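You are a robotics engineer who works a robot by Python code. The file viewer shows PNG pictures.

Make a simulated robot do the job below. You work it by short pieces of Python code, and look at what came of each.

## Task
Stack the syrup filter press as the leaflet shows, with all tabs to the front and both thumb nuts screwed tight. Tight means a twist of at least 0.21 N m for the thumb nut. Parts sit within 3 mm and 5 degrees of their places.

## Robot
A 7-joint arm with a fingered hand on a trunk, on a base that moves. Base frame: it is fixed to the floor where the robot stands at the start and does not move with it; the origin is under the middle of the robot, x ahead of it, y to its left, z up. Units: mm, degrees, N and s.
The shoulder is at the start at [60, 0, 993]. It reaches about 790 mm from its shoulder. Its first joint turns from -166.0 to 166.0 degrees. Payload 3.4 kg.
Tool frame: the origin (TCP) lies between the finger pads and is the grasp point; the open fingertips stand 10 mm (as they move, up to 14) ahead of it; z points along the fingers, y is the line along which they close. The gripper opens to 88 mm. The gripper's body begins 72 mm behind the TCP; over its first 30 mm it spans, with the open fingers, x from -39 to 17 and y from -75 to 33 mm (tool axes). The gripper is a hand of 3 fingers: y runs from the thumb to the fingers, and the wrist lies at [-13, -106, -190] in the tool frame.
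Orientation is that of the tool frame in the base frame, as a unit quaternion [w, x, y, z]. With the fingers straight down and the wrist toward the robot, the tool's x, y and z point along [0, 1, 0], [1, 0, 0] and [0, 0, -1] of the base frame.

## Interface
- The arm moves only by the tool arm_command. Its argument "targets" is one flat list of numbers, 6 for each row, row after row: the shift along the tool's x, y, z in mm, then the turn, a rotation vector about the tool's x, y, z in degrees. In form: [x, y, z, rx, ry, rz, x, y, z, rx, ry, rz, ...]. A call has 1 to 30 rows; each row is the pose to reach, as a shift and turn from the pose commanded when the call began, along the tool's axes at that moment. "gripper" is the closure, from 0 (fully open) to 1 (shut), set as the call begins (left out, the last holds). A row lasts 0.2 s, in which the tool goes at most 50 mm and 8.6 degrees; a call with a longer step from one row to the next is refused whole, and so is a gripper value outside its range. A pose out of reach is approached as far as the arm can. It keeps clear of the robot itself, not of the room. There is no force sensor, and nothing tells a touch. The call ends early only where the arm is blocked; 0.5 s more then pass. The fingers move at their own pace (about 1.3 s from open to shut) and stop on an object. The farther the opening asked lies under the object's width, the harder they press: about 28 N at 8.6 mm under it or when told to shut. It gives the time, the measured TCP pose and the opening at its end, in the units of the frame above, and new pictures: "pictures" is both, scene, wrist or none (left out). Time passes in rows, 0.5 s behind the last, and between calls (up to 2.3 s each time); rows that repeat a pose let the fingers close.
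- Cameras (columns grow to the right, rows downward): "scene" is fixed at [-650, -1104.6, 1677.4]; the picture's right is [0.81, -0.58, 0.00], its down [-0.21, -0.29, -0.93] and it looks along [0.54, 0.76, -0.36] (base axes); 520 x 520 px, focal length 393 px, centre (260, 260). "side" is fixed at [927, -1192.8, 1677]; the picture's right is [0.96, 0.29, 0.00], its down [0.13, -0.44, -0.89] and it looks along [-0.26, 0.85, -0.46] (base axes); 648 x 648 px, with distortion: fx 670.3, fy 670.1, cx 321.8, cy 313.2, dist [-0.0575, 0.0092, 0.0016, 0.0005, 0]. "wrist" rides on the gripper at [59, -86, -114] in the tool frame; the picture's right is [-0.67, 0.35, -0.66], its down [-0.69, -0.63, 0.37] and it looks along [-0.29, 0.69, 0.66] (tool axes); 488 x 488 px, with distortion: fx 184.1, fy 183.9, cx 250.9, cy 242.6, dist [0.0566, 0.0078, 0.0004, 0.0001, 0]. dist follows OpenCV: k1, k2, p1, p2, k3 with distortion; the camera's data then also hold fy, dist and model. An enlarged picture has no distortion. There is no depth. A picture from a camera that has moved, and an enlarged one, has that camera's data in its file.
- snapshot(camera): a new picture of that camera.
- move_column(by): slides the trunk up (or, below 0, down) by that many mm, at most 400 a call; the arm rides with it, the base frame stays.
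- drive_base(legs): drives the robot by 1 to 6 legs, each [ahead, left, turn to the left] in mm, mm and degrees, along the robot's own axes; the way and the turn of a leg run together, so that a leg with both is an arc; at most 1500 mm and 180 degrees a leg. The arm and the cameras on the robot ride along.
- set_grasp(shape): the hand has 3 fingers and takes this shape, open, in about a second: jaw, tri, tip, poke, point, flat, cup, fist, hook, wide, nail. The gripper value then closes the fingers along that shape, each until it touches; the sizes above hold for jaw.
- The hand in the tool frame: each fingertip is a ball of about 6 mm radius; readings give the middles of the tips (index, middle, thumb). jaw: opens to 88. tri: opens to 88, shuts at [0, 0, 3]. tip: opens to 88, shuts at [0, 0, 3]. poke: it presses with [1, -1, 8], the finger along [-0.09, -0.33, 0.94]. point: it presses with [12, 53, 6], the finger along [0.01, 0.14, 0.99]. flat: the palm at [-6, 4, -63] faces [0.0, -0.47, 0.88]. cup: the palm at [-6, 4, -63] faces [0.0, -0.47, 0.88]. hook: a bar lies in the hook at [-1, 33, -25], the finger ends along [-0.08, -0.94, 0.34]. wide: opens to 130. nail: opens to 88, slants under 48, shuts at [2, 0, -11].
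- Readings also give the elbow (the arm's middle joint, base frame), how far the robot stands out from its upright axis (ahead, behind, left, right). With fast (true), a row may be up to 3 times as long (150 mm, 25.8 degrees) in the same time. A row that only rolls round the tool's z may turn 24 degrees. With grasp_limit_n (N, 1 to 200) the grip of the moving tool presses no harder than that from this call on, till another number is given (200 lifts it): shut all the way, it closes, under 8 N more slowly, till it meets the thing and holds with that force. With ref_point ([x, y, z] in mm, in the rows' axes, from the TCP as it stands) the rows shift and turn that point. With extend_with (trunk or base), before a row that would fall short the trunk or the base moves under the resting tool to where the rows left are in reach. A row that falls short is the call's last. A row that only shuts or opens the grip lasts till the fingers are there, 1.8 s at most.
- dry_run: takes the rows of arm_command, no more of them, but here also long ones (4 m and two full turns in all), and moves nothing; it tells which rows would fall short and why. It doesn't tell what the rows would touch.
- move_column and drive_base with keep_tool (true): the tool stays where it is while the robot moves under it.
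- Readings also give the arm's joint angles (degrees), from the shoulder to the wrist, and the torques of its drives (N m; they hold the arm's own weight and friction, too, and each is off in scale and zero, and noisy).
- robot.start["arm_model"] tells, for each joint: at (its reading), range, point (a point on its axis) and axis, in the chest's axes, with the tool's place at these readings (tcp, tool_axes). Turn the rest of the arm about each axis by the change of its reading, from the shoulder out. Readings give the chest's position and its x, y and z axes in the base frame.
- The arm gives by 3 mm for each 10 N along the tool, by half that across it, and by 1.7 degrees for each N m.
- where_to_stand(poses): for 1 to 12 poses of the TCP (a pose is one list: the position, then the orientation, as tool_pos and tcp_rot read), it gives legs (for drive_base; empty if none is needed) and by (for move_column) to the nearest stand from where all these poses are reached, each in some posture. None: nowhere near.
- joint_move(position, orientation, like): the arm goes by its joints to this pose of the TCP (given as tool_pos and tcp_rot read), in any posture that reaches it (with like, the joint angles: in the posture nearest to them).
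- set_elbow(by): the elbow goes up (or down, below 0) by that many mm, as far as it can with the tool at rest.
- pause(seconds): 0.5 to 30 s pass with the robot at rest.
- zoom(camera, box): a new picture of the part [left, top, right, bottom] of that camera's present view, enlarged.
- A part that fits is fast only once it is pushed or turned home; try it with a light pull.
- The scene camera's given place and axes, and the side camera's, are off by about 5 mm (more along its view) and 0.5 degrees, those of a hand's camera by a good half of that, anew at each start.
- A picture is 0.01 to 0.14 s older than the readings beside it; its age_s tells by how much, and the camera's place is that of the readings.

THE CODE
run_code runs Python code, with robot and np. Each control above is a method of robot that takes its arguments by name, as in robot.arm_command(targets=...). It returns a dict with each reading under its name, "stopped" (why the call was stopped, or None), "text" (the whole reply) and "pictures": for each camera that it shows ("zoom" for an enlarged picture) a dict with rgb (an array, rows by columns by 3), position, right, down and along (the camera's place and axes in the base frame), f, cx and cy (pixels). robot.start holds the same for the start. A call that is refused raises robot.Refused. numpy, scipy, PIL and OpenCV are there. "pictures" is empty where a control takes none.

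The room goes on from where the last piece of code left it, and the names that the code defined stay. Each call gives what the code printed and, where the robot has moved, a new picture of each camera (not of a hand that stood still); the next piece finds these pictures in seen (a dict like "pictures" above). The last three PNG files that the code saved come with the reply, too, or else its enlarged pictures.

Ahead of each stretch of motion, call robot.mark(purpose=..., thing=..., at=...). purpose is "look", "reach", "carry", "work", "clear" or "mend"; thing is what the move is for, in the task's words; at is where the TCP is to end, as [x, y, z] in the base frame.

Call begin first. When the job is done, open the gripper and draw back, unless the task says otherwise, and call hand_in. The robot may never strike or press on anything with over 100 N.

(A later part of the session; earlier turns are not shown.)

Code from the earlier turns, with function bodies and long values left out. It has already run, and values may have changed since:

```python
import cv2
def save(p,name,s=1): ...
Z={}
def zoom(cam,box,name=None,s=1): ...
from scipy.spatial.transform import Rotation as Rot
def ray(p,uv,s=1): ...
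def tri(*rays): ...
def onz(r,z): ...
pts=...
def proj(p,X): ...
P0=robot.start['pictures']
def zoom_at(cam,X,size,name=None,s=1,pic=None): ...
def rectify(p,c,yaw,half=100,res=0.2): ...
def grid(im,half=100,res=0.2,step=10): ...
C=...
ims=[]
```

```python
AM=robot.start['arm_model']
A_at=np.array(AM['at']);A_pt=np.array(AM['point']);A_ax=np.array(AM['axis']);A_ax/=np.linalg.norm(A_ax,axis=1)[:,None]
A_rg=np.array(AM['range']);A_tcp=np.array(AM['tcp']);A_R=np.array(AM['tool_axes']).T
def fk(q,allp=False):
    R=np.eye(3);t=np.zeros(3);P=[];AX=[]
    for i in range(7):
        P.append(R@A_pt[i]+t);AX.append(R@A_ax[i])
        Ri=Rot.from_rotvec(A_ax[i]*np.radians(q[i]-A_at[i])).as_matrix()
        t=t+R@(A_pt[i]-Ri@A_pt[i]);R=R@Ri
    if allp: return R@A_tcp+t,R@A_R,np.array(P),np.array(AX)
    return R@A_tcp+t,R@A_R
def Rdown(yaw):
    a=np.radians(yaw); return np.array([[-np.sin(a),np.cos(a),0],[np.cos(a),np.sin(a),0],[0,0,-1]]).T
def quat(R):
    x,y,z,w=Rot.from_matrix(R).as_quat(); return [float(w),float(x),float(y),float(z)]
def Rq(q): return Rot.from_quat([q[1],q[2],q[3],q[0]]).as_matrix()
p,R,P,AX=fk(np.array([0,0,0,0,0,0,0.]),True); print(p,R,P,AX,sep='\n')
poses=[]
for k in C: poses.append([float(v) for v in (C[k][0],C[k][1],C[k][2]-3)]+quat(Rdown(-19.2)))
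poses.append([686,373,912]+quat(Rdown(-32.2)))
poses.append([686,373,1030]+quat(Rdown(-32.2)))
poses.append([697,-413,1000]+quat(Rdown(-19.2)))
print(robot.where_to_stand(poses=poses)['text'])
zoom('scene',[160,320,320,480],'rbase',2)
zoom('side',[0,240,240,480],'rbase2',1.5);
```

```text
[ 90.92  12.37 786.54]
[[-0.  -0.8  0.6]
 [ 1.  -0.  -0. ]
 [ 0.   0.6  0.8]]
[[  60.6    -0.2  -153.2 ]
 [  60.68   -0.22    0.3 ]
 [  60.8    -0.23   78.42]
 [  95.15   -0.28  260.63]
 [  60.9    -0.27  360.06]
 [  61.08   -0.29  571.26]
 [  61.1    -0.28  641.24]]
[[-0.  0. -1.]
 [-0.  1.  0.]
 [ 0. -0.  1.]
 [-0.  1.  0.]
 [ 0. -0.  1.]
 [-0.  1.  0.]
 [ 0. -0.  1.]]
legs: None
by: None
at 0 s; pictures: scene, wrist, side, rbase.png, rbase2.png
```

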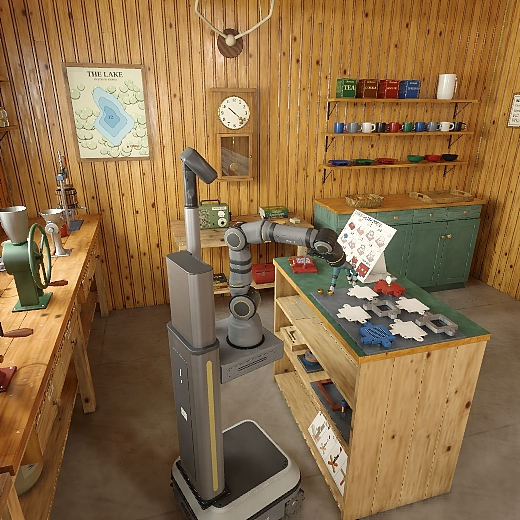

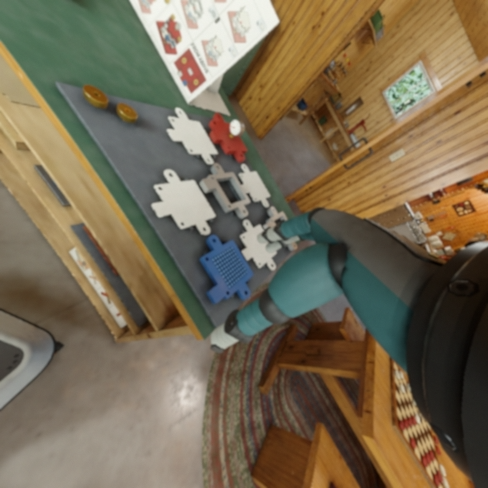

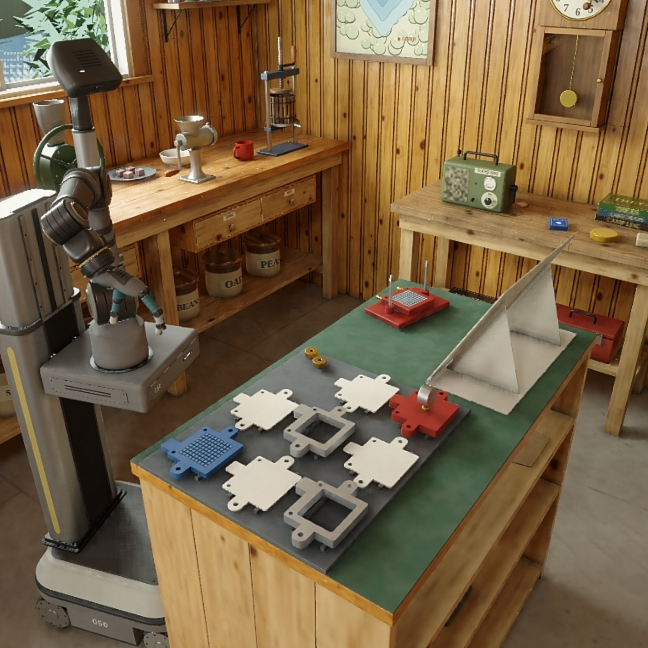

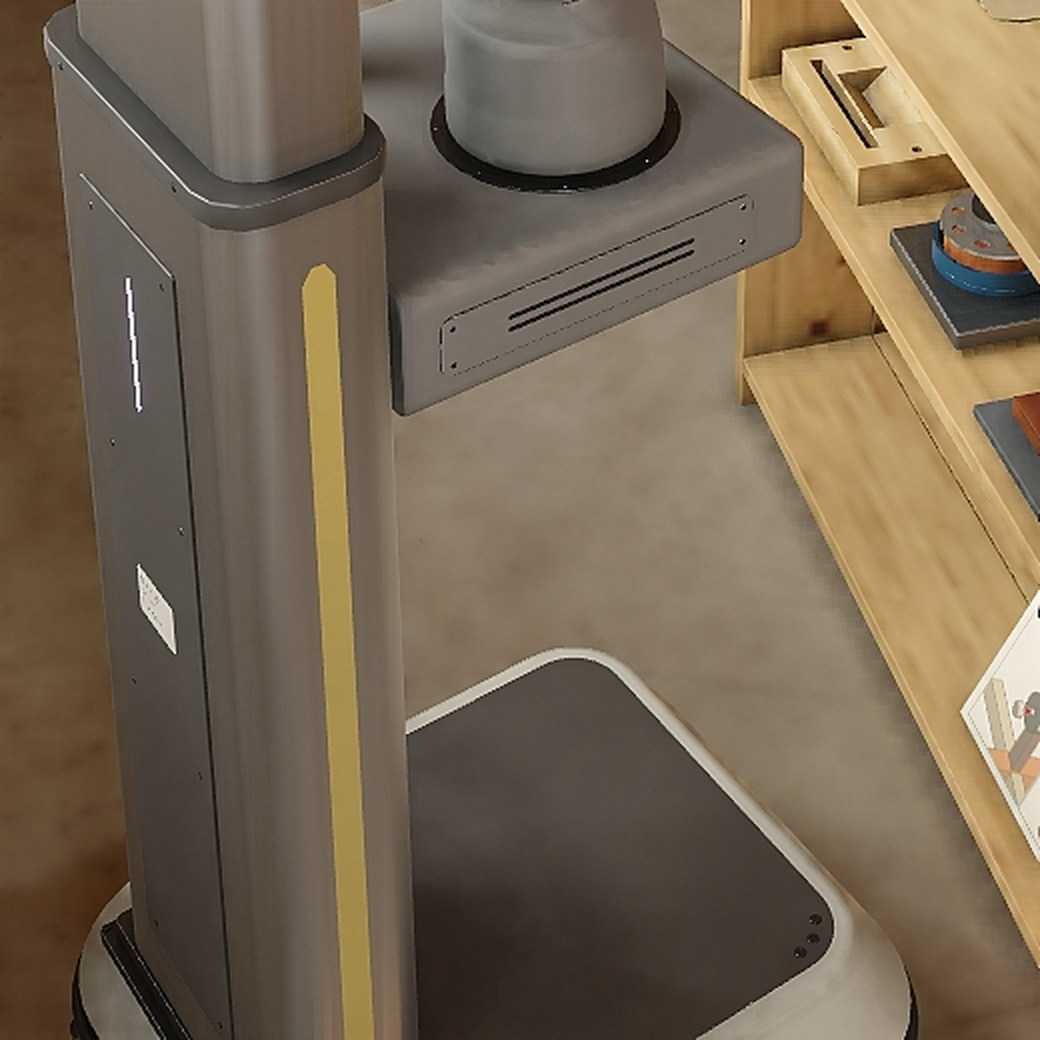

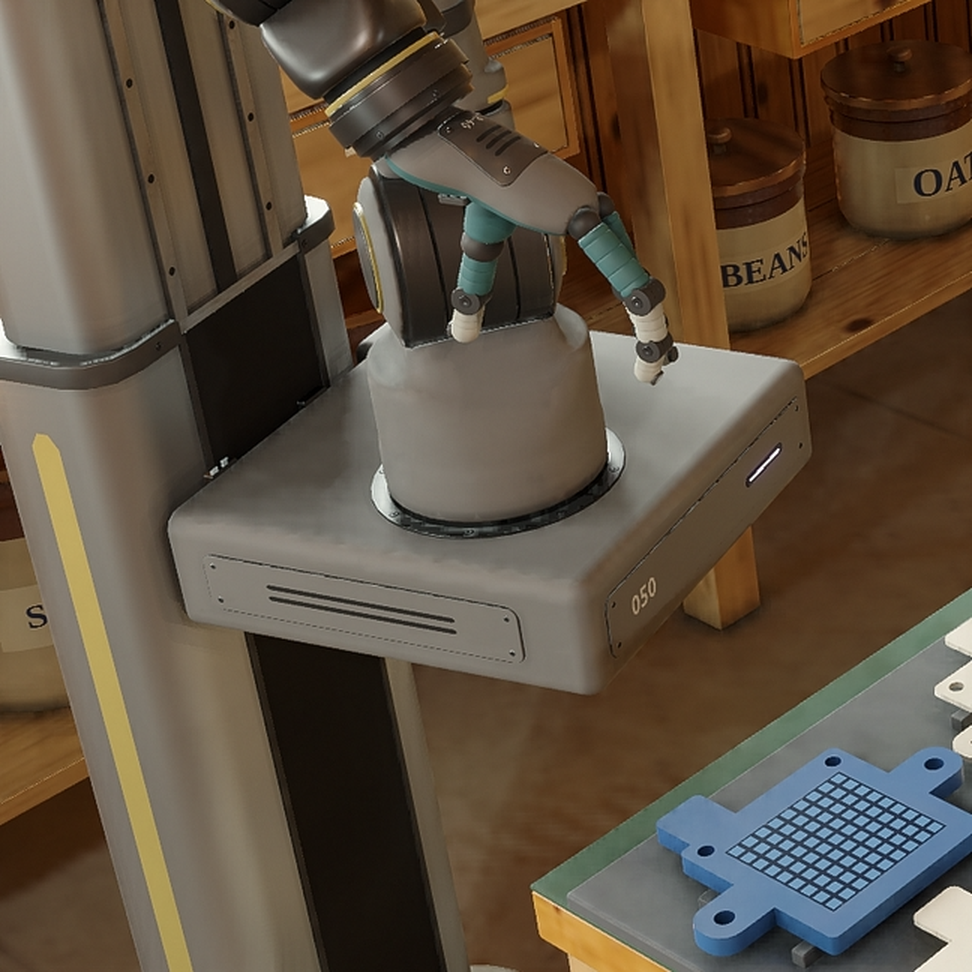

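```python
from scipy.optimize import least_squares
from scipy.ndimage import map_coordinates, gaussian_filter
S=dict(B=49.4,H=67.4,E=12.75,rh=4.7,pu=40.3,pv=40.7,rp=3.9,T=75.0,tw=14.0,to=27.5,t_paper=3.,t_frame=16.,t_blue=12.,t_red=18.)
KIND={'blue':'blue','p1':'paper','p2':'paper','p3':'paper','p4':'paper','f1':'frame','f2':'frame','red':'red'}
def outline(kind,S=S):
    B,H,E,T,tw=S['B'],S['H'],S['E'],S['T'],S['tw']
    tc={'paper':0,'red':0,'frame':S['to'],'blue':-S['to']}[kind]
    Pn=[];Nn=[];G=[]
    def seg(a,b,n,k,g=0):
        for s in np.linspace(0,1,k): Pn.append(np.array(a)*(1-s)+np.array(b)*s);Nn.append(n);G.append(g)
    def arc(c,r,a0,a1,k,sg,g):
        for a in np.radians(np.linspace(a0,a1,k)):
            n=np.array([np.cos(a),np.sin(a)]);Pn.append(np.array(c)+r*n);Nn.append(sg*n);G.append(g)
    seg((B,-B+6),(B,B-6),(1,0),20)
    if kind in('paper','red'):
        seg((-B,-B+6),(-B,-tw-3),(-1,0),8);seg((-B,tw+3),(-B,B-6),(-1,0),8)
    elif kind=='frame': seg((-B,-B+6),(-B,tc-tw-3),(-1,0),14)
    else: seg((-B,tc+tw+3),(-B,B-6),(-1,0),14)
    seg((-T,tc-tw+6),(-T,tc+tw-6),(-1,0),5)
    for s in(1,-1):
        seg((E+3,s*B),(B-6,s*B),(0,s),8);seg((-E-3,s*B),(-B+6,s*B),(0,s),8)
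        seg((E,s*(B+3)),(E,s*(H-1)),(1,0),5);seg((-E,s*(B+3)),(-E,s*(H-1)),(-1,0),5)
        seg((-B-3,tc+s*tw),(-T+6,tc+s*tw),(0,s),5)
        arc((0,s*H),E-0.1,s*15,s*165,9,1,0)
        arc((0,s*H),S['rh'],0,337.5,16,-1,1)
        arc((-S['pu'],s*S['pv']),S['rp'],0,330,12,-1,2)
    Pn=np.array(Pn);Nn=np.array(Nn,float);G=np.array(G)
    top=np.c_[Pn,np.zeros(len(Pn))];N=np.c_[Nn,np.zeros(len(Pn))]
    m=G==0
    bot=top[m]-[0,0,S['t_'+kind]]
    return np.vstack([top,bot]),np.vstack([N,N[m]]),np.r_[G,np.full(m.sum(),3)]
def inside(kind,u,v,mg=0):
    B,H,E,T,tw=S['B']+mg,S['H'],S['E']+mg,S['T']+mg,S['tw']+mg
    tc={'paper':0,'red':0,'frame':S['to'],'blue':-S['to']}[kind]
    return ((abs(u)<B)&(abs(v)<B))|((abs(u)<E)&(abs(v)<H))|(u**2+(abs(v)-H)**2<E*E)|((u<0)&(u>-T)&(abs(v-tc)<tw))
def poseR(x): return Rot.from_euler('ZYX',x[3:6],degrees=True).as_matrix()   # x,y,z,yaw,pitch,roll
def corr(p,c):
    # c: shift along camera axes (mm), rotation about camera axes (deg)
    Rc=np.array([p['right'],p['down'],p['along']],float).T
    u_,_,vt=np.linalg.svd(Rc);Rc=u_@vt
    R2=Rc@Rot.from_rotvec(np.radians(c[3:6])).as_matrix()
    q=dict(p);q['position']=np.array(p['position'])+Rc@c[:3];q['right'],q['down'],q['along']=R2.T
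    return q
def fimg(p):
    if '_f' not in p: p['_f']=gaussian_filter(p['rgb'].astype(np.float32),(0.7,0.7,0))
    return p['_f']
def search(p,uv,n,rng,thr=3,pref=0.6):
    im=fimg(p);s=np.arange(-rng-1,rng+1.01,0.25)
    X=uv[:,None,:]+s[None,:,None]*n[:,None,:]-0.5
    t=np.stack([-n[:,1],n[:,0]],-1)
    v=0
    for o in(-1,0,1):
        Y=X+o*t[:,None,:]
        v=v+np.stack([map_coordinates(im[...,c],[Y[...,1],Y[...,0]],order=1,mode='nearest') for c in range(3)],-1)/3
    g=np.linalg.norm(v[:,4:]-v[:,:-4],axis=-1)/1.73;s=s[2:-2]
    pk=np.zeros_like(g,bool);pk[:,1:-1]=(g[:,1:-1]>=g[:,:-2])&(g[:,1:-1]>g[:,2:])
    sc=np.where(pk,np.sqrt(g)*np.exp(-0.5*(s/(rng*pref))**2),0)
    k=np.clip(sc.argmax(1),2,len(s)-3);i=np.arange(len(k))
    a,b,c=g[i,k-2],g[i,k],g[i,k+2];den=a-2*b+c
    off=np.clip(np.where(den<-1e-6,0.5*(a-c)/np.minimum(den,-1e-6),0),-1,1)*0.5
    W=im.shape[1];ok=(sc.max(1)>0)&(b>thr)&(uv.min(1)>rng+2)&(uv.max(1)<W-rng-2)
    return uv+(s[k]+off)[:,None]*n,ok,b
def measure(p,pc,kind,x,rng_mm,mask=None):
    Pm,N,G=outline(kind);R=poseR(x);X=Pm@R.T+x[:3]
    cl=R.T@(pc['position']-x[:3]);d=cl-Pm;d/=np.linalg.norm(d,axis=1)[:,None]
    vis=np.ones(len(Pm),bool);b=G==3
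    th=S['t_'+kind]
    fac=(d*N).sum(1)
    vis[b]&=fac[b]>0.25
    for fr in(0.5,1):
        top=Pm+d*(fr*th/d[:,2])[:,None]
        vis[b]&=~inside(kind,top[b,0],top[b,1],0.1)
    uv=proj(pc,X);Tg=np.cross([0,0,1],N)@R.T
    t=proj(pc,X+0.1*Tg)-uv;t/=np.linalg.norm(t,axis=1)[:,None];n=np.stack([t[:,1],-t[:,0]],-1)
    dep=(X-pc['position'])@pc['along'];vis&=dep>10
    sc=pc['f']/np.median(dep)
    m,ok,g=search(p,uv,n,max(2,rng_mm*sc))
    ok&=vis
    if mask is not None: ok&=mask(X,pc,Pm,G)
    return dict(idx=np.where(ok)[0],m=m[ok],n=n[ok],sc=pc['f']/dep[ok])
def overlay(p,pc,X,s=2,col=(0,255,0),im=None,r=1):
    if im is None: im=cv2.resize(p['rgb'],None,fx=s,fy=s,interpolation=cv2.INTER_CUBIC)
    for u,v in proj(pc,X)*s-0.5:
        if abs(u)<1e4 and abs(v)<1e4: cv2.circle(im,(int(round(u*16)),int(round(v*16))),int(r*16),col,-1,cv2.LINE_AA,4)
    return im
def modelpts(kind,x,top=True):
    Pm,N,G=outline(kind); 
    if top: Pm=Pm[G<3]
    return Pm@poseR(x).T+x[:3]
for k in ['p1','blue','p2','f1','p3']:
    p=zoom_at('wrist',C[k],82 if k in('p2','f1','p3') else 100,'w0_'+k)
print({a:b for a,b in p.items() if a!='rgb'})
save(np.vstack([np.hstack([Z['w0_p1']['rgb'],Z['w0_blue']['rgb'],Z['w0_p3']['rgb']]),np.hstack([Z['w0_p2']['rgb'],Z['w0_f1']['rgb'],Z['w0_f1']['rgb']*0])]),'a.png')
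ims=[overlay(Z['w0_'+k],Z['w0_'+k],modelpts(KIND[k],np.r_[C[k],-19.2,0,0]),1.5) for k in('p1','blue')]
save(np.hstack(ims),'b.png')
```

```text
{'position': array([ 206.9, -199.5, 1210.7]), 'right': array([ 0.35, -0.67,  0.66]), 'down': array([-0.63, -0.69, -0.37]), 'along': array([ 0.7 , -0.28, -0.66]), 'f': 1098.2, 'cx': 184.2, 'cy': 229.8, 'age_s': 0.034}
at 0 s; pictures: w0_p3.png, a.png, b.png
```

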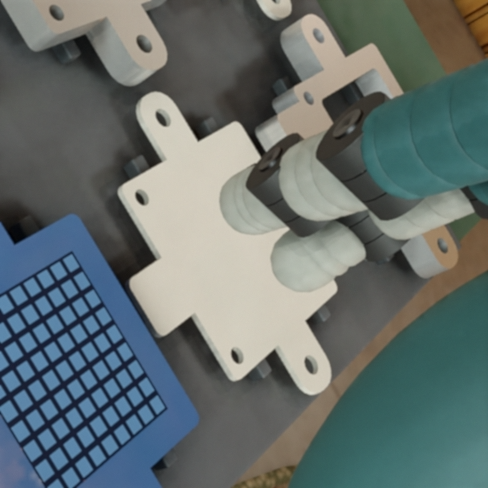

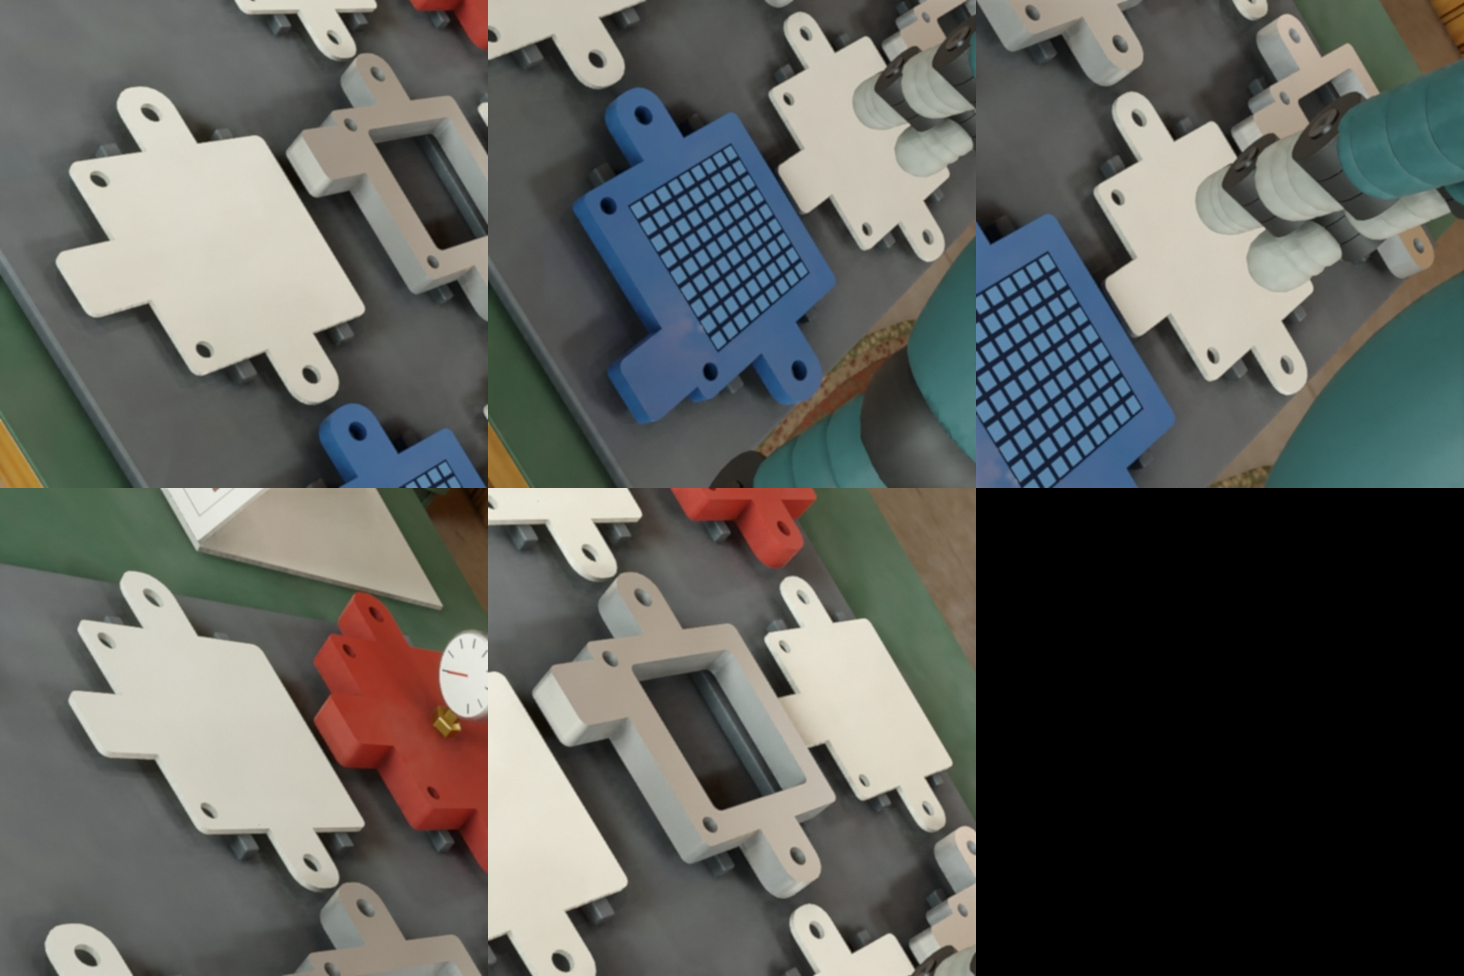

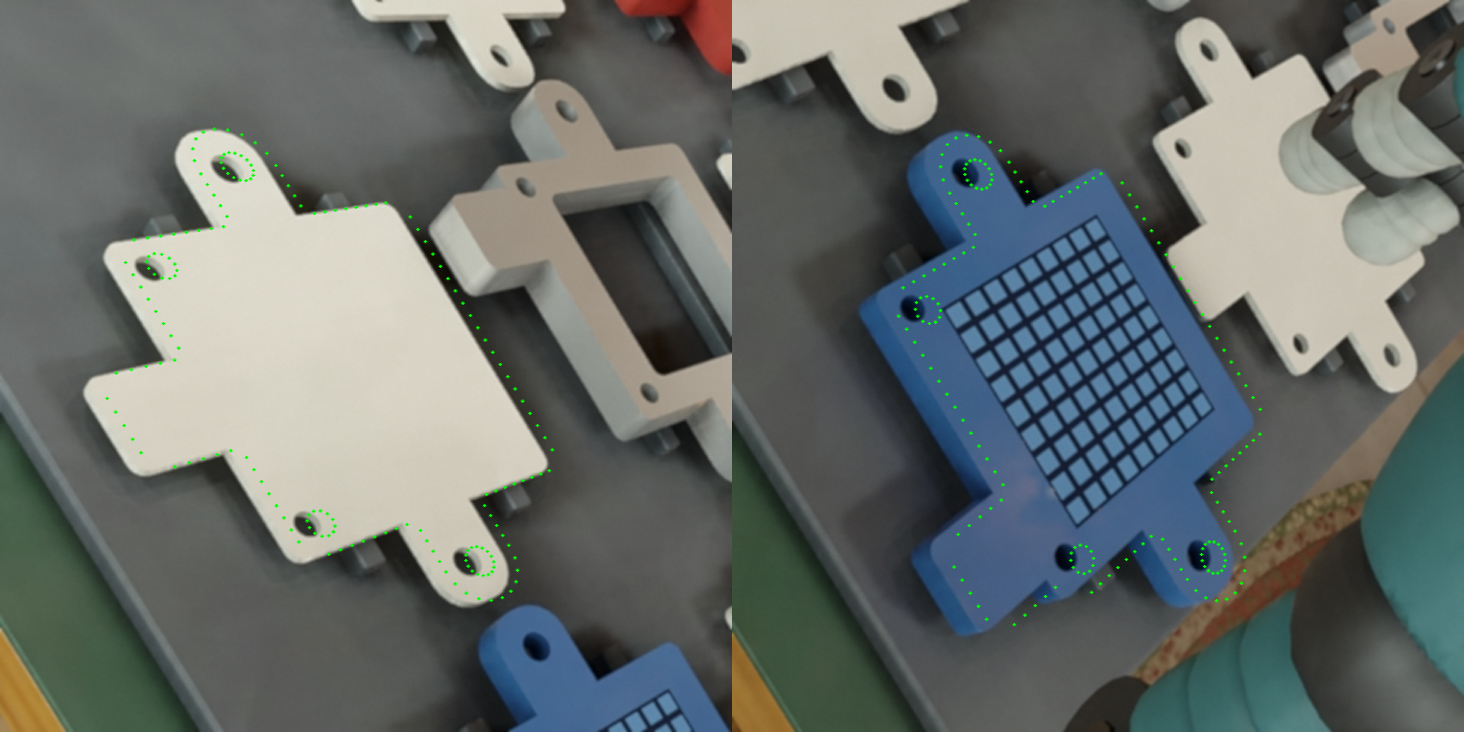

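```python
names=list(C)
CAL={'side':np.zeros(6),'scene':np.zeros(6),'wrist':np.zeros(6)}
POSE={k:np.r_[C[k],-19.2,0,0] for k in C}
man=[]
for k in names:
    for sd,sg in(('R',-1),('L',1)):
        a,b=pts[k+sd]
        man.append(('side',Z['parts'],k,sg,np.array(a)/2));man.append(('scene',Z['sparts'],k,sg,np.array(b)/2.5))
for pic,k,sg,uv in[('w0_p1','p1',1,(150,112)),('w0_p1','p1',-1,(311,374)),('w0_blue','blue',1,(155,115)),('w0_blue','blue',-1,(310,370)),('w0_p3','p3',1,(162,118)),('w0_p3','p3',-1,(310,365)),('w0_p2','p2',1,(152,110)),('w0_p2','p2',-1,(312,375)),('w0_f1','f1',1,(155,109)),('w0_f1','f1',-1,(310,368))]:
    man.append(('wrist',Z[pic],k,sg,np.array(uv)+.5))
skeys=list(S); S0=dict(S); z0=887.
def unpack(v):
    cal={c:v[6*i:6*i+6] for i,c in enumerate(CAL)}
    s=dict(zip(skeys,v[19:19+len(skeys)]));o=19+len(skeys)
    pose={k:np.r_[v[o+3*i:o+3*i+2],v[18]+s['t_'+KIND[k]],v[o+3*i+2],0,0] for i,k in enumerate(names)}
    return cal,s,pose
v=np.r_[np.zeros(18),z0,[S[k] for k in skeys],np.concatenate([POSE[k][[0,1,3]] for k in names])]
PRI={'side':np.array([3,3,6,.3,.3,.3]),'scene':np.array([3,3,6,.3,.3,.3]),'wrist':np.array([1.8,1.8,3,.2,.2,.2])}
def pri(cal,s): return np.r_[np.concatenate([cal[c]/PRI[c] for c in cal]),[(s[k]-S0[k])/1.0 for k in skeys]]
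def f0(v):
    cal,s,pose=unpack(v);r=[pri(cal,s)]
    for c,p,k,sg,uv in man:
        X=poseR(pose[k])@[0,sg*s['H'],0]+pose[k][:3]
        r.append((proj(corr(p,cal[c]),X)[0]-uv)/0.6)
    return np.concatenate(r)
v=least_squares(f0,v,loss='soft_l1').x
views=[('side','side_'+k,k) for k in names]+[('scene','scene_'+k,k) for k in names]+[('wrist','w0_'+k,k) for k in['p1','blue','p2','f1','p3']]+[('wrist','w0_f1','p4')]
for rng in(1.5,1.0,0.8):
    cal,s,pose=unpack(v);S.update(s)
    ob=[(c,Z[n],k,measure(Z[n],corr(Z[n],cal[c]),KIND[k],pose[k],rng)) for c,n,k in views]
    def f1(v):
        cal,s,pose=unpack(v);r=[pri(cal,s)];O={kd:outline(kd,s)[0] for kd in set(KIND.values())}
        for c,p,k,o in ob:
            X=O[KIND[k]][o['idx']]@poseR(pose[k]).T+pose[k][:3]
            e=((proj(corr(p,cal[c]),X)-o['m'])*o['n']).sum(1)/0.6
            r.append(np.sign(e)*np.sqrt(np.log1p(e*e))*0.5)
        return np.concatenate(r)
    v=least_squares(f1,v,max_nfev=12).x
cal,s,pose=unpack(v);S.update(s);CAL.update(cal);POSE.update(pose)
print(cal,{k:round(x,2) for k,x in s.items()},v[18]);
for k in pose: print(k,pose[k])
for c,p,k,o in ob:
    X=outline(KIND[k])[0][o['idx']]@poseR(pose[k]).T+pose[k][:3]
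    e=((proj(corr(p,cal[c]),X)-o['m'])*o['n']).sum(1)
    print(c,k,len(e),np.median(abs(e)).round(2),end='; ')
ims=[overlay(Z[n],corr(Z[n],CAL[c]),modelpts(KIND[k],POSE[k],False),800/Z[n]['rgb'].shape[0]) for c,n,k in[('side','side_p4','p4'),('side','side_f2','f2'),('scene','scene_red','red'),('wrist','w0_p1','p1')]]
save(np.vstack([np.hstack(ims[:2]),np.hstack(ims[2:])]),'b.png')
```

```text
{'side': array([ 0.92, -1.22,  2.87, -0.15,  0.07,  0.38]), 'scene': array([-0.64,  1.88,  0.27, -0.26, -0.07, -0.2 ]), 'wrist': array([ 0.62,  0.09, -0.08, -0.2 , -0.14, -0.09])} {'B': np.float64(49.81), 'H': np.float64(67.76), 'E': np.float64(13.12), 'rh': np.float64(4.6), 'pu': np.float64(40.79), 'pv': np.float64(40.79), 'rp': np.float64(3.8), 'T': np.float64(75.68), 'tw': np.float64(14.0), 'to': np.float64(27.84), 't_paper': np.float64(3.05), 't_frame': np.float64(15.95), 't_blue': np.float64(10.03), 't_red': np.float64(15.89)} 881.0585769663003
blue [ 439.86 -322.18  891.09  -19.34    0.      0.  ]
p1 [ 495.54 -163.54  884.11  -19.34    0.      0.  ]
p2 [679.82 -50.05 884.11 -19.33   0.     0.  ]
p3 [ 568.53 -367.38  884.11  -19.34    0.      0.  ]
p4 [ 754.88 -255.45  884.11  -19.34    0.      0.  ]
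f1 [ 624.23 -208.73  897.01  -19.35    0.      0.  ]
f2 [ 697.15 -412.45  897.01  -19.33    0.      0.  ]
red [808.47 -95.04 896.95 -19.33   0.     0.  ]
side blue 225 0.22; side p1 227 0.15; side p2 228 0.17; side p3 233 0.16; side p4 227 0.13; side f1 220 0.12; side f2 221 0.19; side red 212 0.13; scene blue 218 0.11; scene p1 216 0.12; scene p2 215 0.15; scene p3 232 0.11; scene p4 215 0.12; scene f1 213 0.1; scene f2 221 0.12; scene red 191 0.13; wrist p1 183 0.33; wrist blue 206 0.17; wrist p2 200 0.27; wrist f1 203 0.18; wrist p3 202 0.32; wrist p4 191 0.3;
at 0 s; pictures: b.png
```

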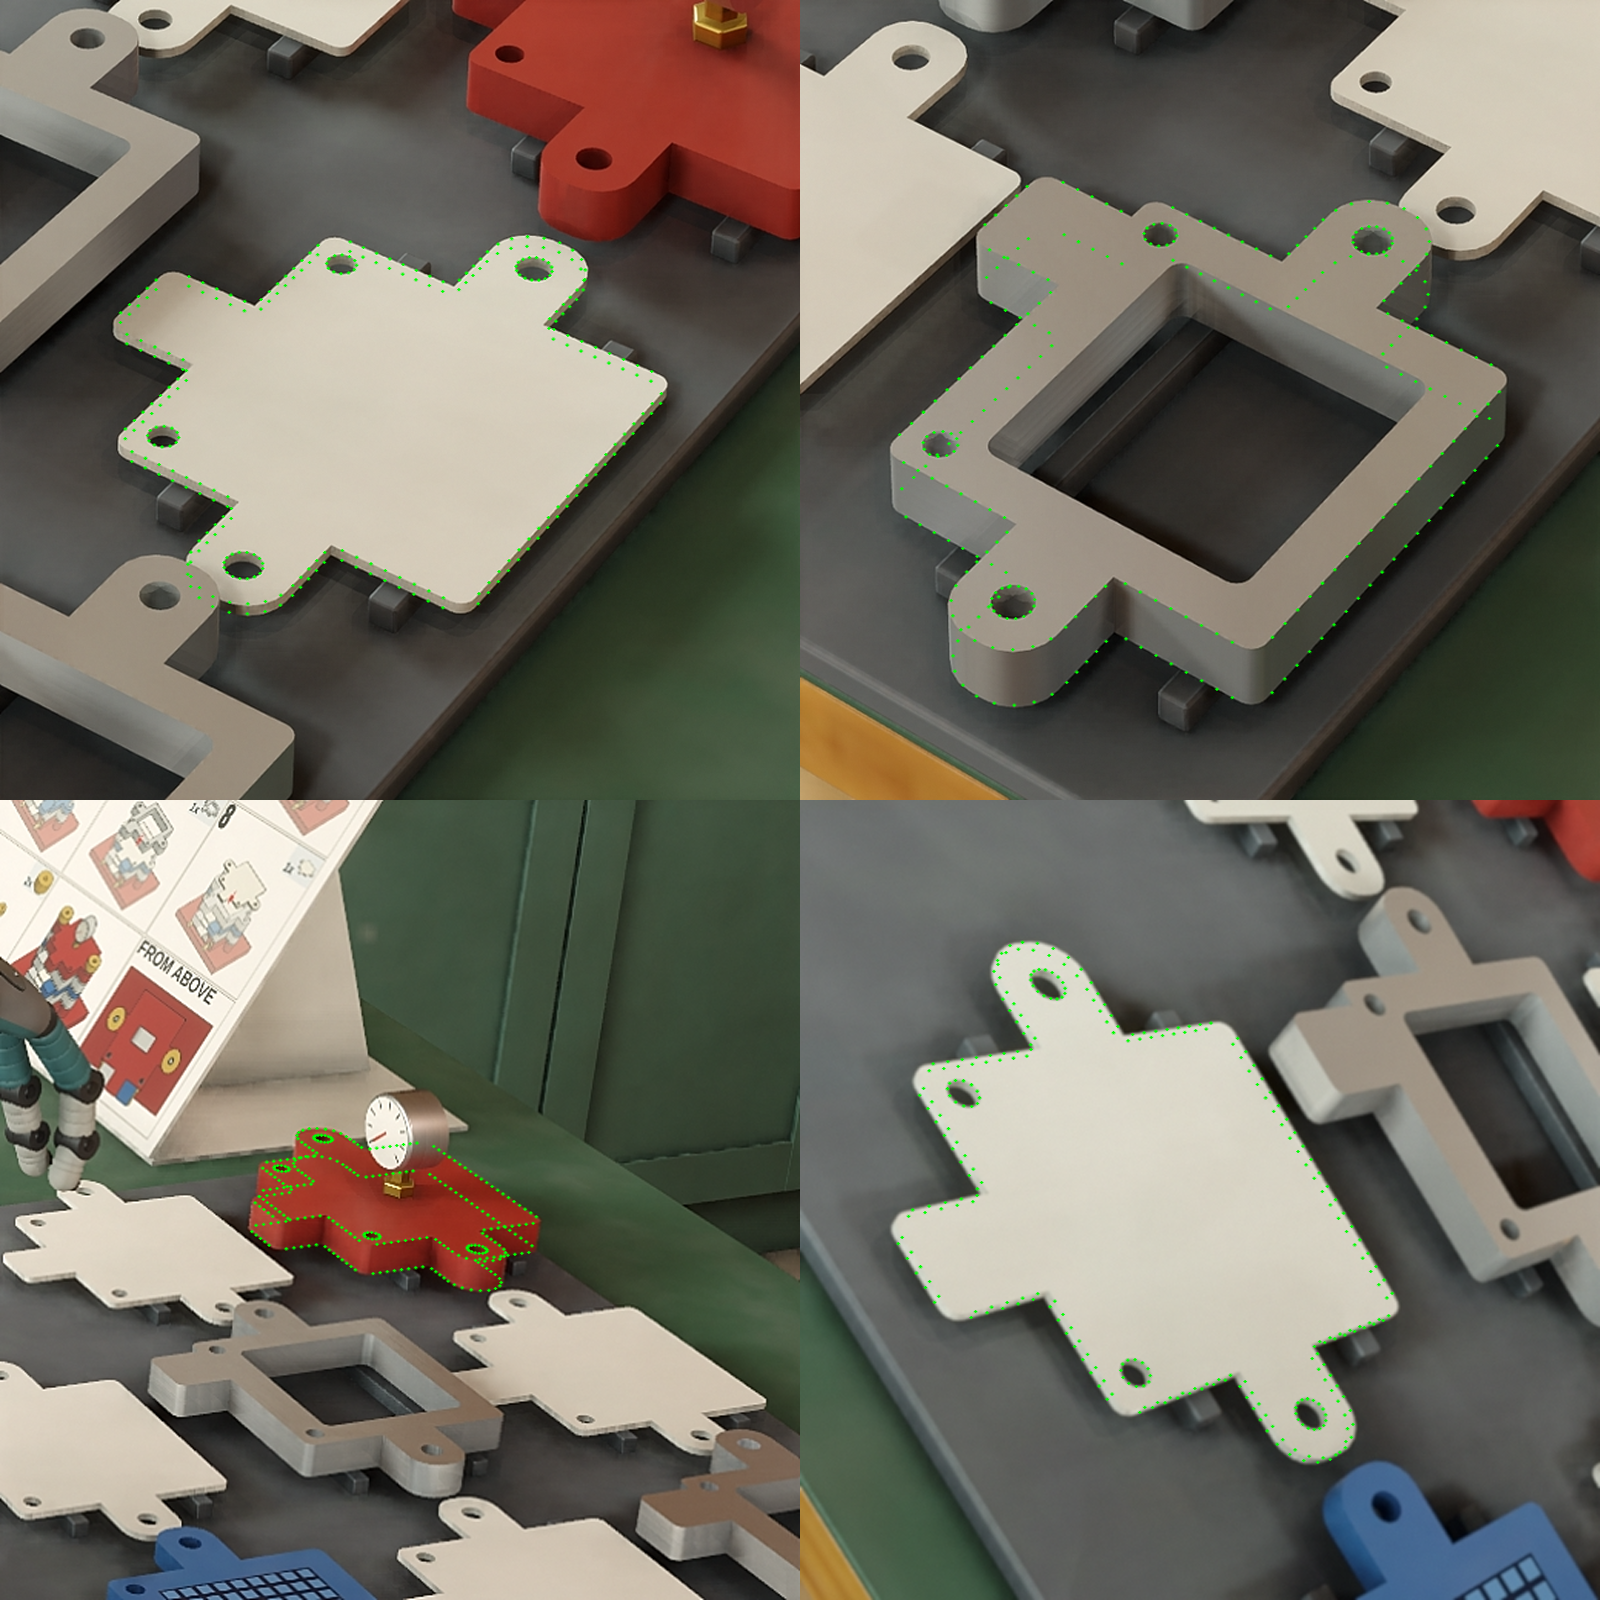

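```python
S0.update(B=50,H=68,E=13.1,pu=41,pv=41,T=76,tw=14,to=28,t_paper=3,t_frame=16,t_blue=10,t_red=16)
def pri(cal,s): return np.r_[np.concatenate([cal[c]/PRI[c] for c in cal]),[(s[k]-S0[k])/(0.01 if k in('H','pu','pv') else 0.3) for k in skeys]]
v=least_squares(f1,v,max_nfev=15).x
cal,s,pose=unpack(v);S.update(s);CAL.update(cal);POSE.update(pose)
print(cal,{k:round(float(x),2) for k,x in s.items()},v[18]);
for k in pose: print(k,pose[k])
def cs(n,c): return corr(Z[n],CAL[c])
for k,(a,b) in {'rodRtop':((320,311),(573,203)),'rodRbot':((309,581),(560,523)),'rodLbot':((618,447),(479,334)),'portR':((272,508),(383,486)),'portL':((459,429),(340,372)),'cornerRB':((476,620),(733,497)),'baseRB':((385,750),(818,644)),'baseRF':((85,605),(332,650))}.items():
    print(k,*tri(ray(cs('base','side'),a,1.5),ray(cs('sbase','scene'),b,2)))
a_=np.radians(-19.34);nn=np.array([np.cos(a_),np.sin(a_),0]);tt=np.array([-np.sin(a_),np.cos(a_),0])
def nt(X): X=np.array(X);return np.array([X@nn,X@tt,X[2]])
def xy(n,t,z=0): return n*nn+t*tt+np.array([0,0,z])
sd=corr(P0['side'],CAL['side']);sc_=corr(P0['scene'],CAL['scene'])
print('table corner',nt(tri(ray(sd,(130.5,460.5)),ray(cs('sparts','scene'),(402,993),2.5))[0]))
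print('table far corner',nt(onz(ray(cs('base','side'),(398,342),1.5),865)))
print('leaf bottom R',*[f(tri(ray(cs('parts','side'),(1078,362),2),ray(cs('leaf','scene'),(497,1035),2))) for f in(lambda r:nt(r[0]),lambda r:r[1])])
print('leaf top R',nt(tri(ray(sd,(556,248)),ray(cs('leaf','scene'),(936,353),2))[0]),tri(ray(sd,(556,248)),ray(cs('leaf','scene'),(936,353),2))[1])
print('leaf top L',nt(tri(ray(sd,(574,234)),ray(cs('leaf','scene'),(400,85),2))[0]),tri(ray(sd,(574,234)),ray(cs('leaf','scene'),(400,85),2))[1])
for k in('nut1','nut2'): print(k,tri(ray(cs('parts','side'),pts[k][0],2),ray(cs('sparts','scene'),pts[k][1],2.5)))
print('gauge',tri(ray(cs('parts','side'),(1083,409),2),ray(cs('sparts','scene'),(657,361),2.5)))
def draw(p,pc,polys,s=1):
    im=cv2.resize(p['rgb'],None,fx=s,fy=s,interpolation=cv2.INTER_CUBIC)
    for X in polys: cv2.polylines(im,[np.round(proj(pc,np.array(X,float))*s).astype(np.int32)],False,(0,255,0),1,cv2.LINE_AA)
    return im
p=zoom('scene',[160,330,390,520+0],'lo') if False else zoom('scene',[160,310,370,520],'lo')
box=lambda z:[[245,239,z],[245,-239,z],[-245,-239,z],[-245,239,z],[245,239,z]]
save(draw(p,corr(p,CAL['scene']),[box(0),box(150),[xy(430,-260,0),xy(430,700,0)],[xy(430,-260,0),xy(430,-260,865),xy(430,700,865)]],2.2),'a.png')
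zoom_at('side',[686,373,950],90,'side_press',1.6);zoom_at('scene',[686,373,950],60,'scene_press',2);
```

```text
{'side': array([ 2.5 , -0.84, -1.77, -0.15,  0.07,  0.39]), 'scene': array([-1.8 ,  1.99, -4.65, -0.26, -0.06, -0.2 ]), 'wrist': array([ 0.22, -0.03, -0.17, -0.2 , -0.13, -0.08])} {'B': 50.01, 'H': 68.0, 'E': 13.18, 'rh': 4.62, 'pu': 41.0, 'pv': 41.0, 'rp': 3.81, 'T': 76.0, 'tw': 14.06, 'to': 27.95, 't_paper': 3.06, 't_frame': 16.01, 't_blue': 10.06, 't_red': 15.94} 879.6070471127101
blue [ 440.67 -322.33  889.67  -19.35    0.      0.  ]
p1 [ 496.6  -163.07  882.66  -19.34    0.      0.  ]
p2 [681.63 -49.14 882.66 -19.33   0.     0.  ]
p3 [ 569.86 -367.73  882.66  -19.35    0.      0.  ]
p4 [ 756.98 -255.37  882.66  -19.35    0.      0.  ]
f1 [ 625.8  -208.45  895.62  -19.36    0.      0.  ]
f2 [ 699.   -412.98  895.62  -19.34    0.      0.  ]
red [810.79 -94.32 895.55 -19.34   0.     0.  ]
rodRtop [653.03 325.83 985.16] [0.03, 0.03]
rodRbot [653.54 325.58 898.93] [0.13, 0.13]
rodLbot [725.94 440.61 898.88] [0.12, 0.12]
portR [633.13 370.71 898.74] [0.04, 0.04]
portL [677.03 440.3  898.7 ] [0.09, 0.09]
cornerRB [704.34 316.51 897.62] [0.37, 0.37]
baseRB [688.27 266.24 878.39] [0.74, 0.74]
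baseRF [585.28 332.74 877.91] [0.08, 0.08]
table corner [ 405.9  -241.82  860.67]
table far corner [409.59 749.74 865.  ]
leaf bottom R [731.46 303.84 866.84] [0.14, 0.14]
leaf top R [ 934.93  393.55 1147.67] [50.77, 50.77]
leaf top L [ 886.94  709.23 1125.79] [3.72, 3.72]
nut1 (array([523.02,  67.94, 890.94]), [0.4, 0.4])
nut2 (array([552.92,  34.47, 890.88]), [0.41, 0.41])
gauge (array([810.8 , -95.36, 930.66]), [0.3, 0.3])
at 0 s; pictures: a.png, side_press.png, scene_press.png
```

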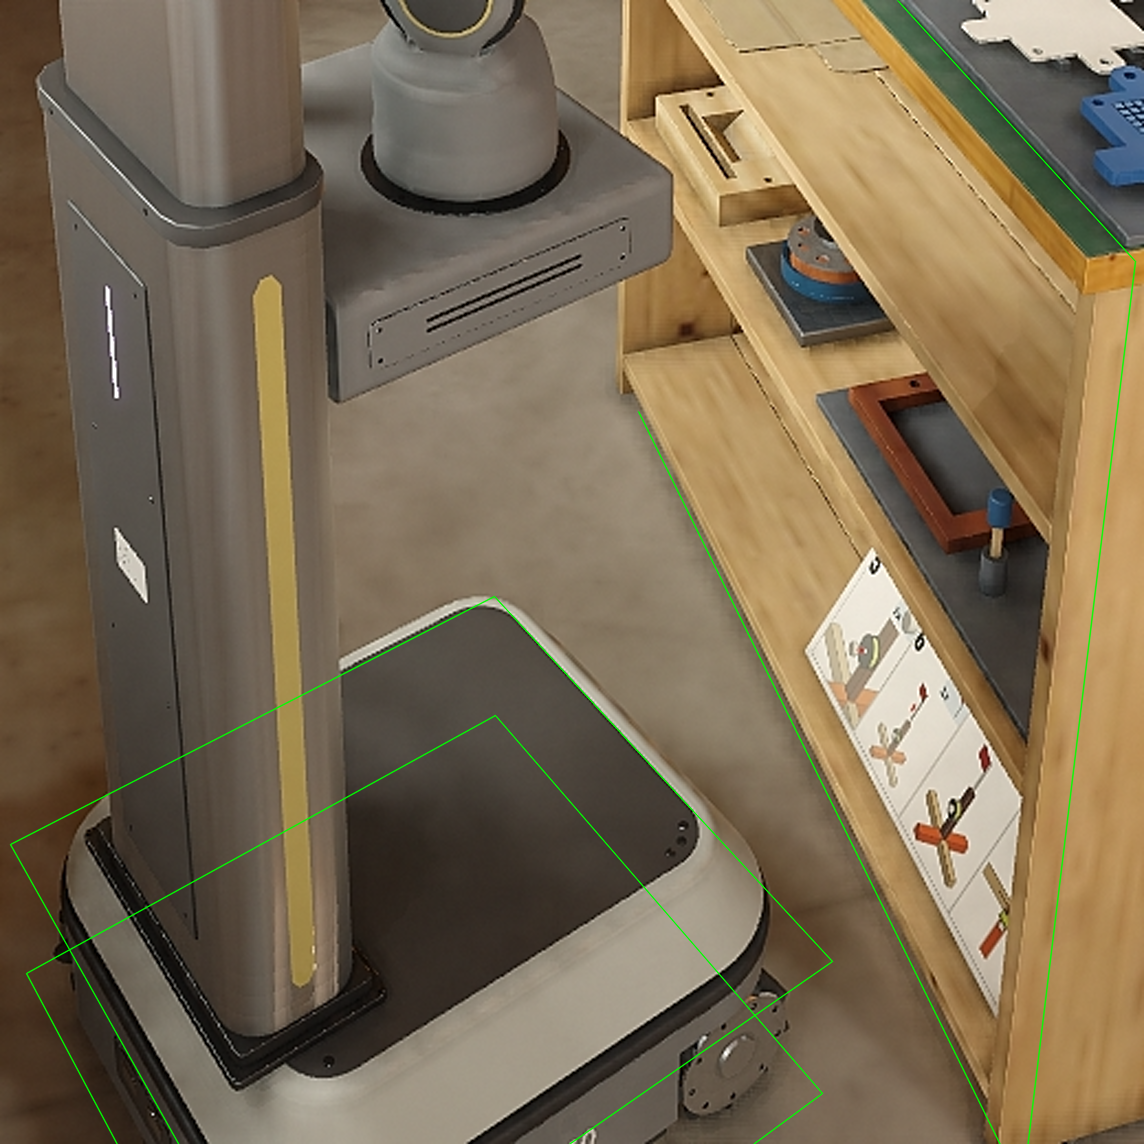

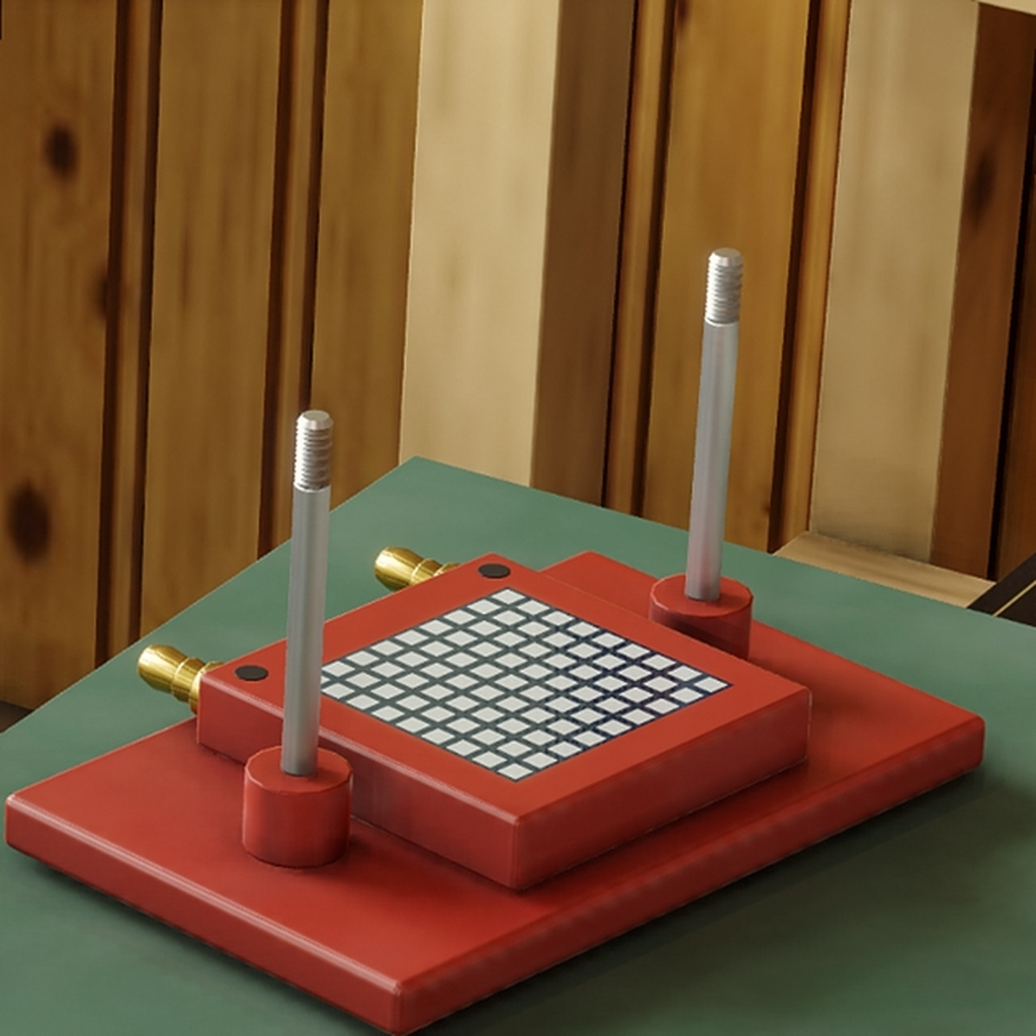

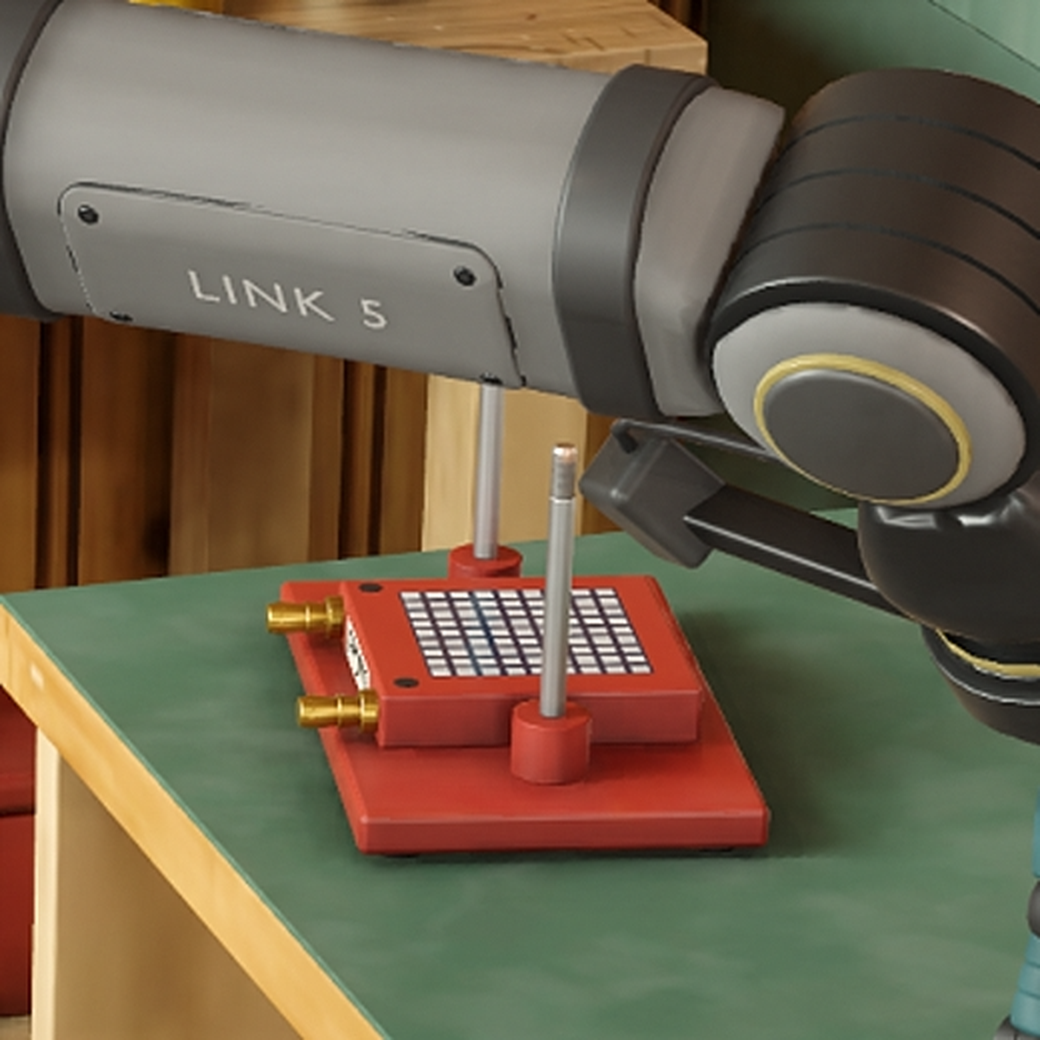

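```python
LOG=[]
class St: pass
st=St()
def upd(r,reset=False):
    st.r=r; st.p=np.array(r['tool_pos'],float); st.R=Rq(r['tcp_rot'])
    if reset: st.cp=st.p.copy(); st.cR=st.R.copy()
    LOG.append({k:v for k,v in r.items() if k not in('pictures','text')})
    return r
def show(r=None):
    r=r or st.r
    print({k:r.get(k) for k in('stopped','clock','tool_pos','grip_width','fingertips','joint angles','joint torques','robot x, y, heading','trunk travel left (down, up)')})
    print(' err pos',st.p-st.cp,'rot',np.degrees(Rot.from_matrix(st.R@st.cR.T).as_rotvec()))
def leg_to(n,t,head=-19.34):
    x,y,h=st.r['robot x, y, heading']; d=xy(n,t)[:2]-[x,y]; th=np.radians(head-h); a=-(np.radians(h)+th/2)
    w=np.array([[np.cos(a),-np.sin(a)],[np.sin(a),np.cos(a)]])@d/np.sinc(th/2/np.pi)
    return [float(w[0]),float(w[1]),float(head-h)]
upd(robot.start,True)
def grasp_xy(k,off): return POSE[k][:3]+poseR(POSE[k])@[0,off,0]
g=grasp_xy('p4',30)
robot.mark(purpose='reach',thing='filter paper',at=[float(v) for v in g])
leg=leg_to(118,175);print(leg)
upd(robot.drive_base(legs=[leg]),True);print(st.r['text'])
upd(robot.move_column(by=100,keep_tool=True),True)
upd(robot.set_grasp(shape='wide'));print(st.r['text'])
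print(nt(list(st.r['robot x, y, heading'][:2])+[0]))
```

```text
[145.1376264459005, 154.32387497252807, -19.34]
clock: 1.9
tool_pos: [358.1, -216.1, 1096.9]
tcp_rot: [0.001, 0.816, 0.578, 0.001]
grip_width: 87.5
shape: jaw
fingertips: [[4.9, 48.8, 1.5], [-9.7, 50.1, 3.2], [0.2, -49.9, 0.6]]
joint angles: [46.7, -10.2, -15.7, 100.4, 31.1, 73.1, -67.5]
joint torques: [0.72, -4.69, 0.76, -5.44, 0.51, -0.13, 0.02]
elbow: [211.5, 112.0, 1254.5]
trunk travel left (down, up): [-466.0, 124.0]
robot x, y, heading: [167.5, 127.8, -19.3]
stands out: [357.0, 276.0, 281.0, 318.0]
chest position: [167.2, 127.1, 993.9]
chest axes: [[0.943, -0.3329, 0.0006], [0.3329, 0.943, -0.0003], [-0.0005, 0.0005, 1.0]]
clock: 5.0
tool_pos: [358.2, -216.4, 1096.3]
tcp_rot: [0.001, 0.816, 0.578, 0.001]
grip_width: 128.1
shape: wide
fingertips: [[5.4, 71.6, -11.7], [-9.2, 68.5, -10.6], [-0.1, -69.3, -12.1]]
joint angles: [46.4, -8.7, -16.9, 117.5, 36.2, 58.2, -79.7]
joint torques: [0.73, -4.65, 0.67, -5.49, 0.52, 0.02, 0.0]
elbow: [213.3, 108.2, 1355.1]
trunk travel left (down, up): [-566.0, 24.0]
robot x, y, heading: [167.3, 127.8, -19.3]
stands out: [374.0, 276.0, 281.0, 316.0]
chest position: [167.9, 125.3, 1092.6]
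chest axes: [[0.9431, -0.3325, 0.0007], [0.3325, 0.9431, -0.0002], [-0.0006, 0.0004, 1.0]]
[115.54 175.99   0.  ]
at 5 s; pictures: scene, wrist, side
```

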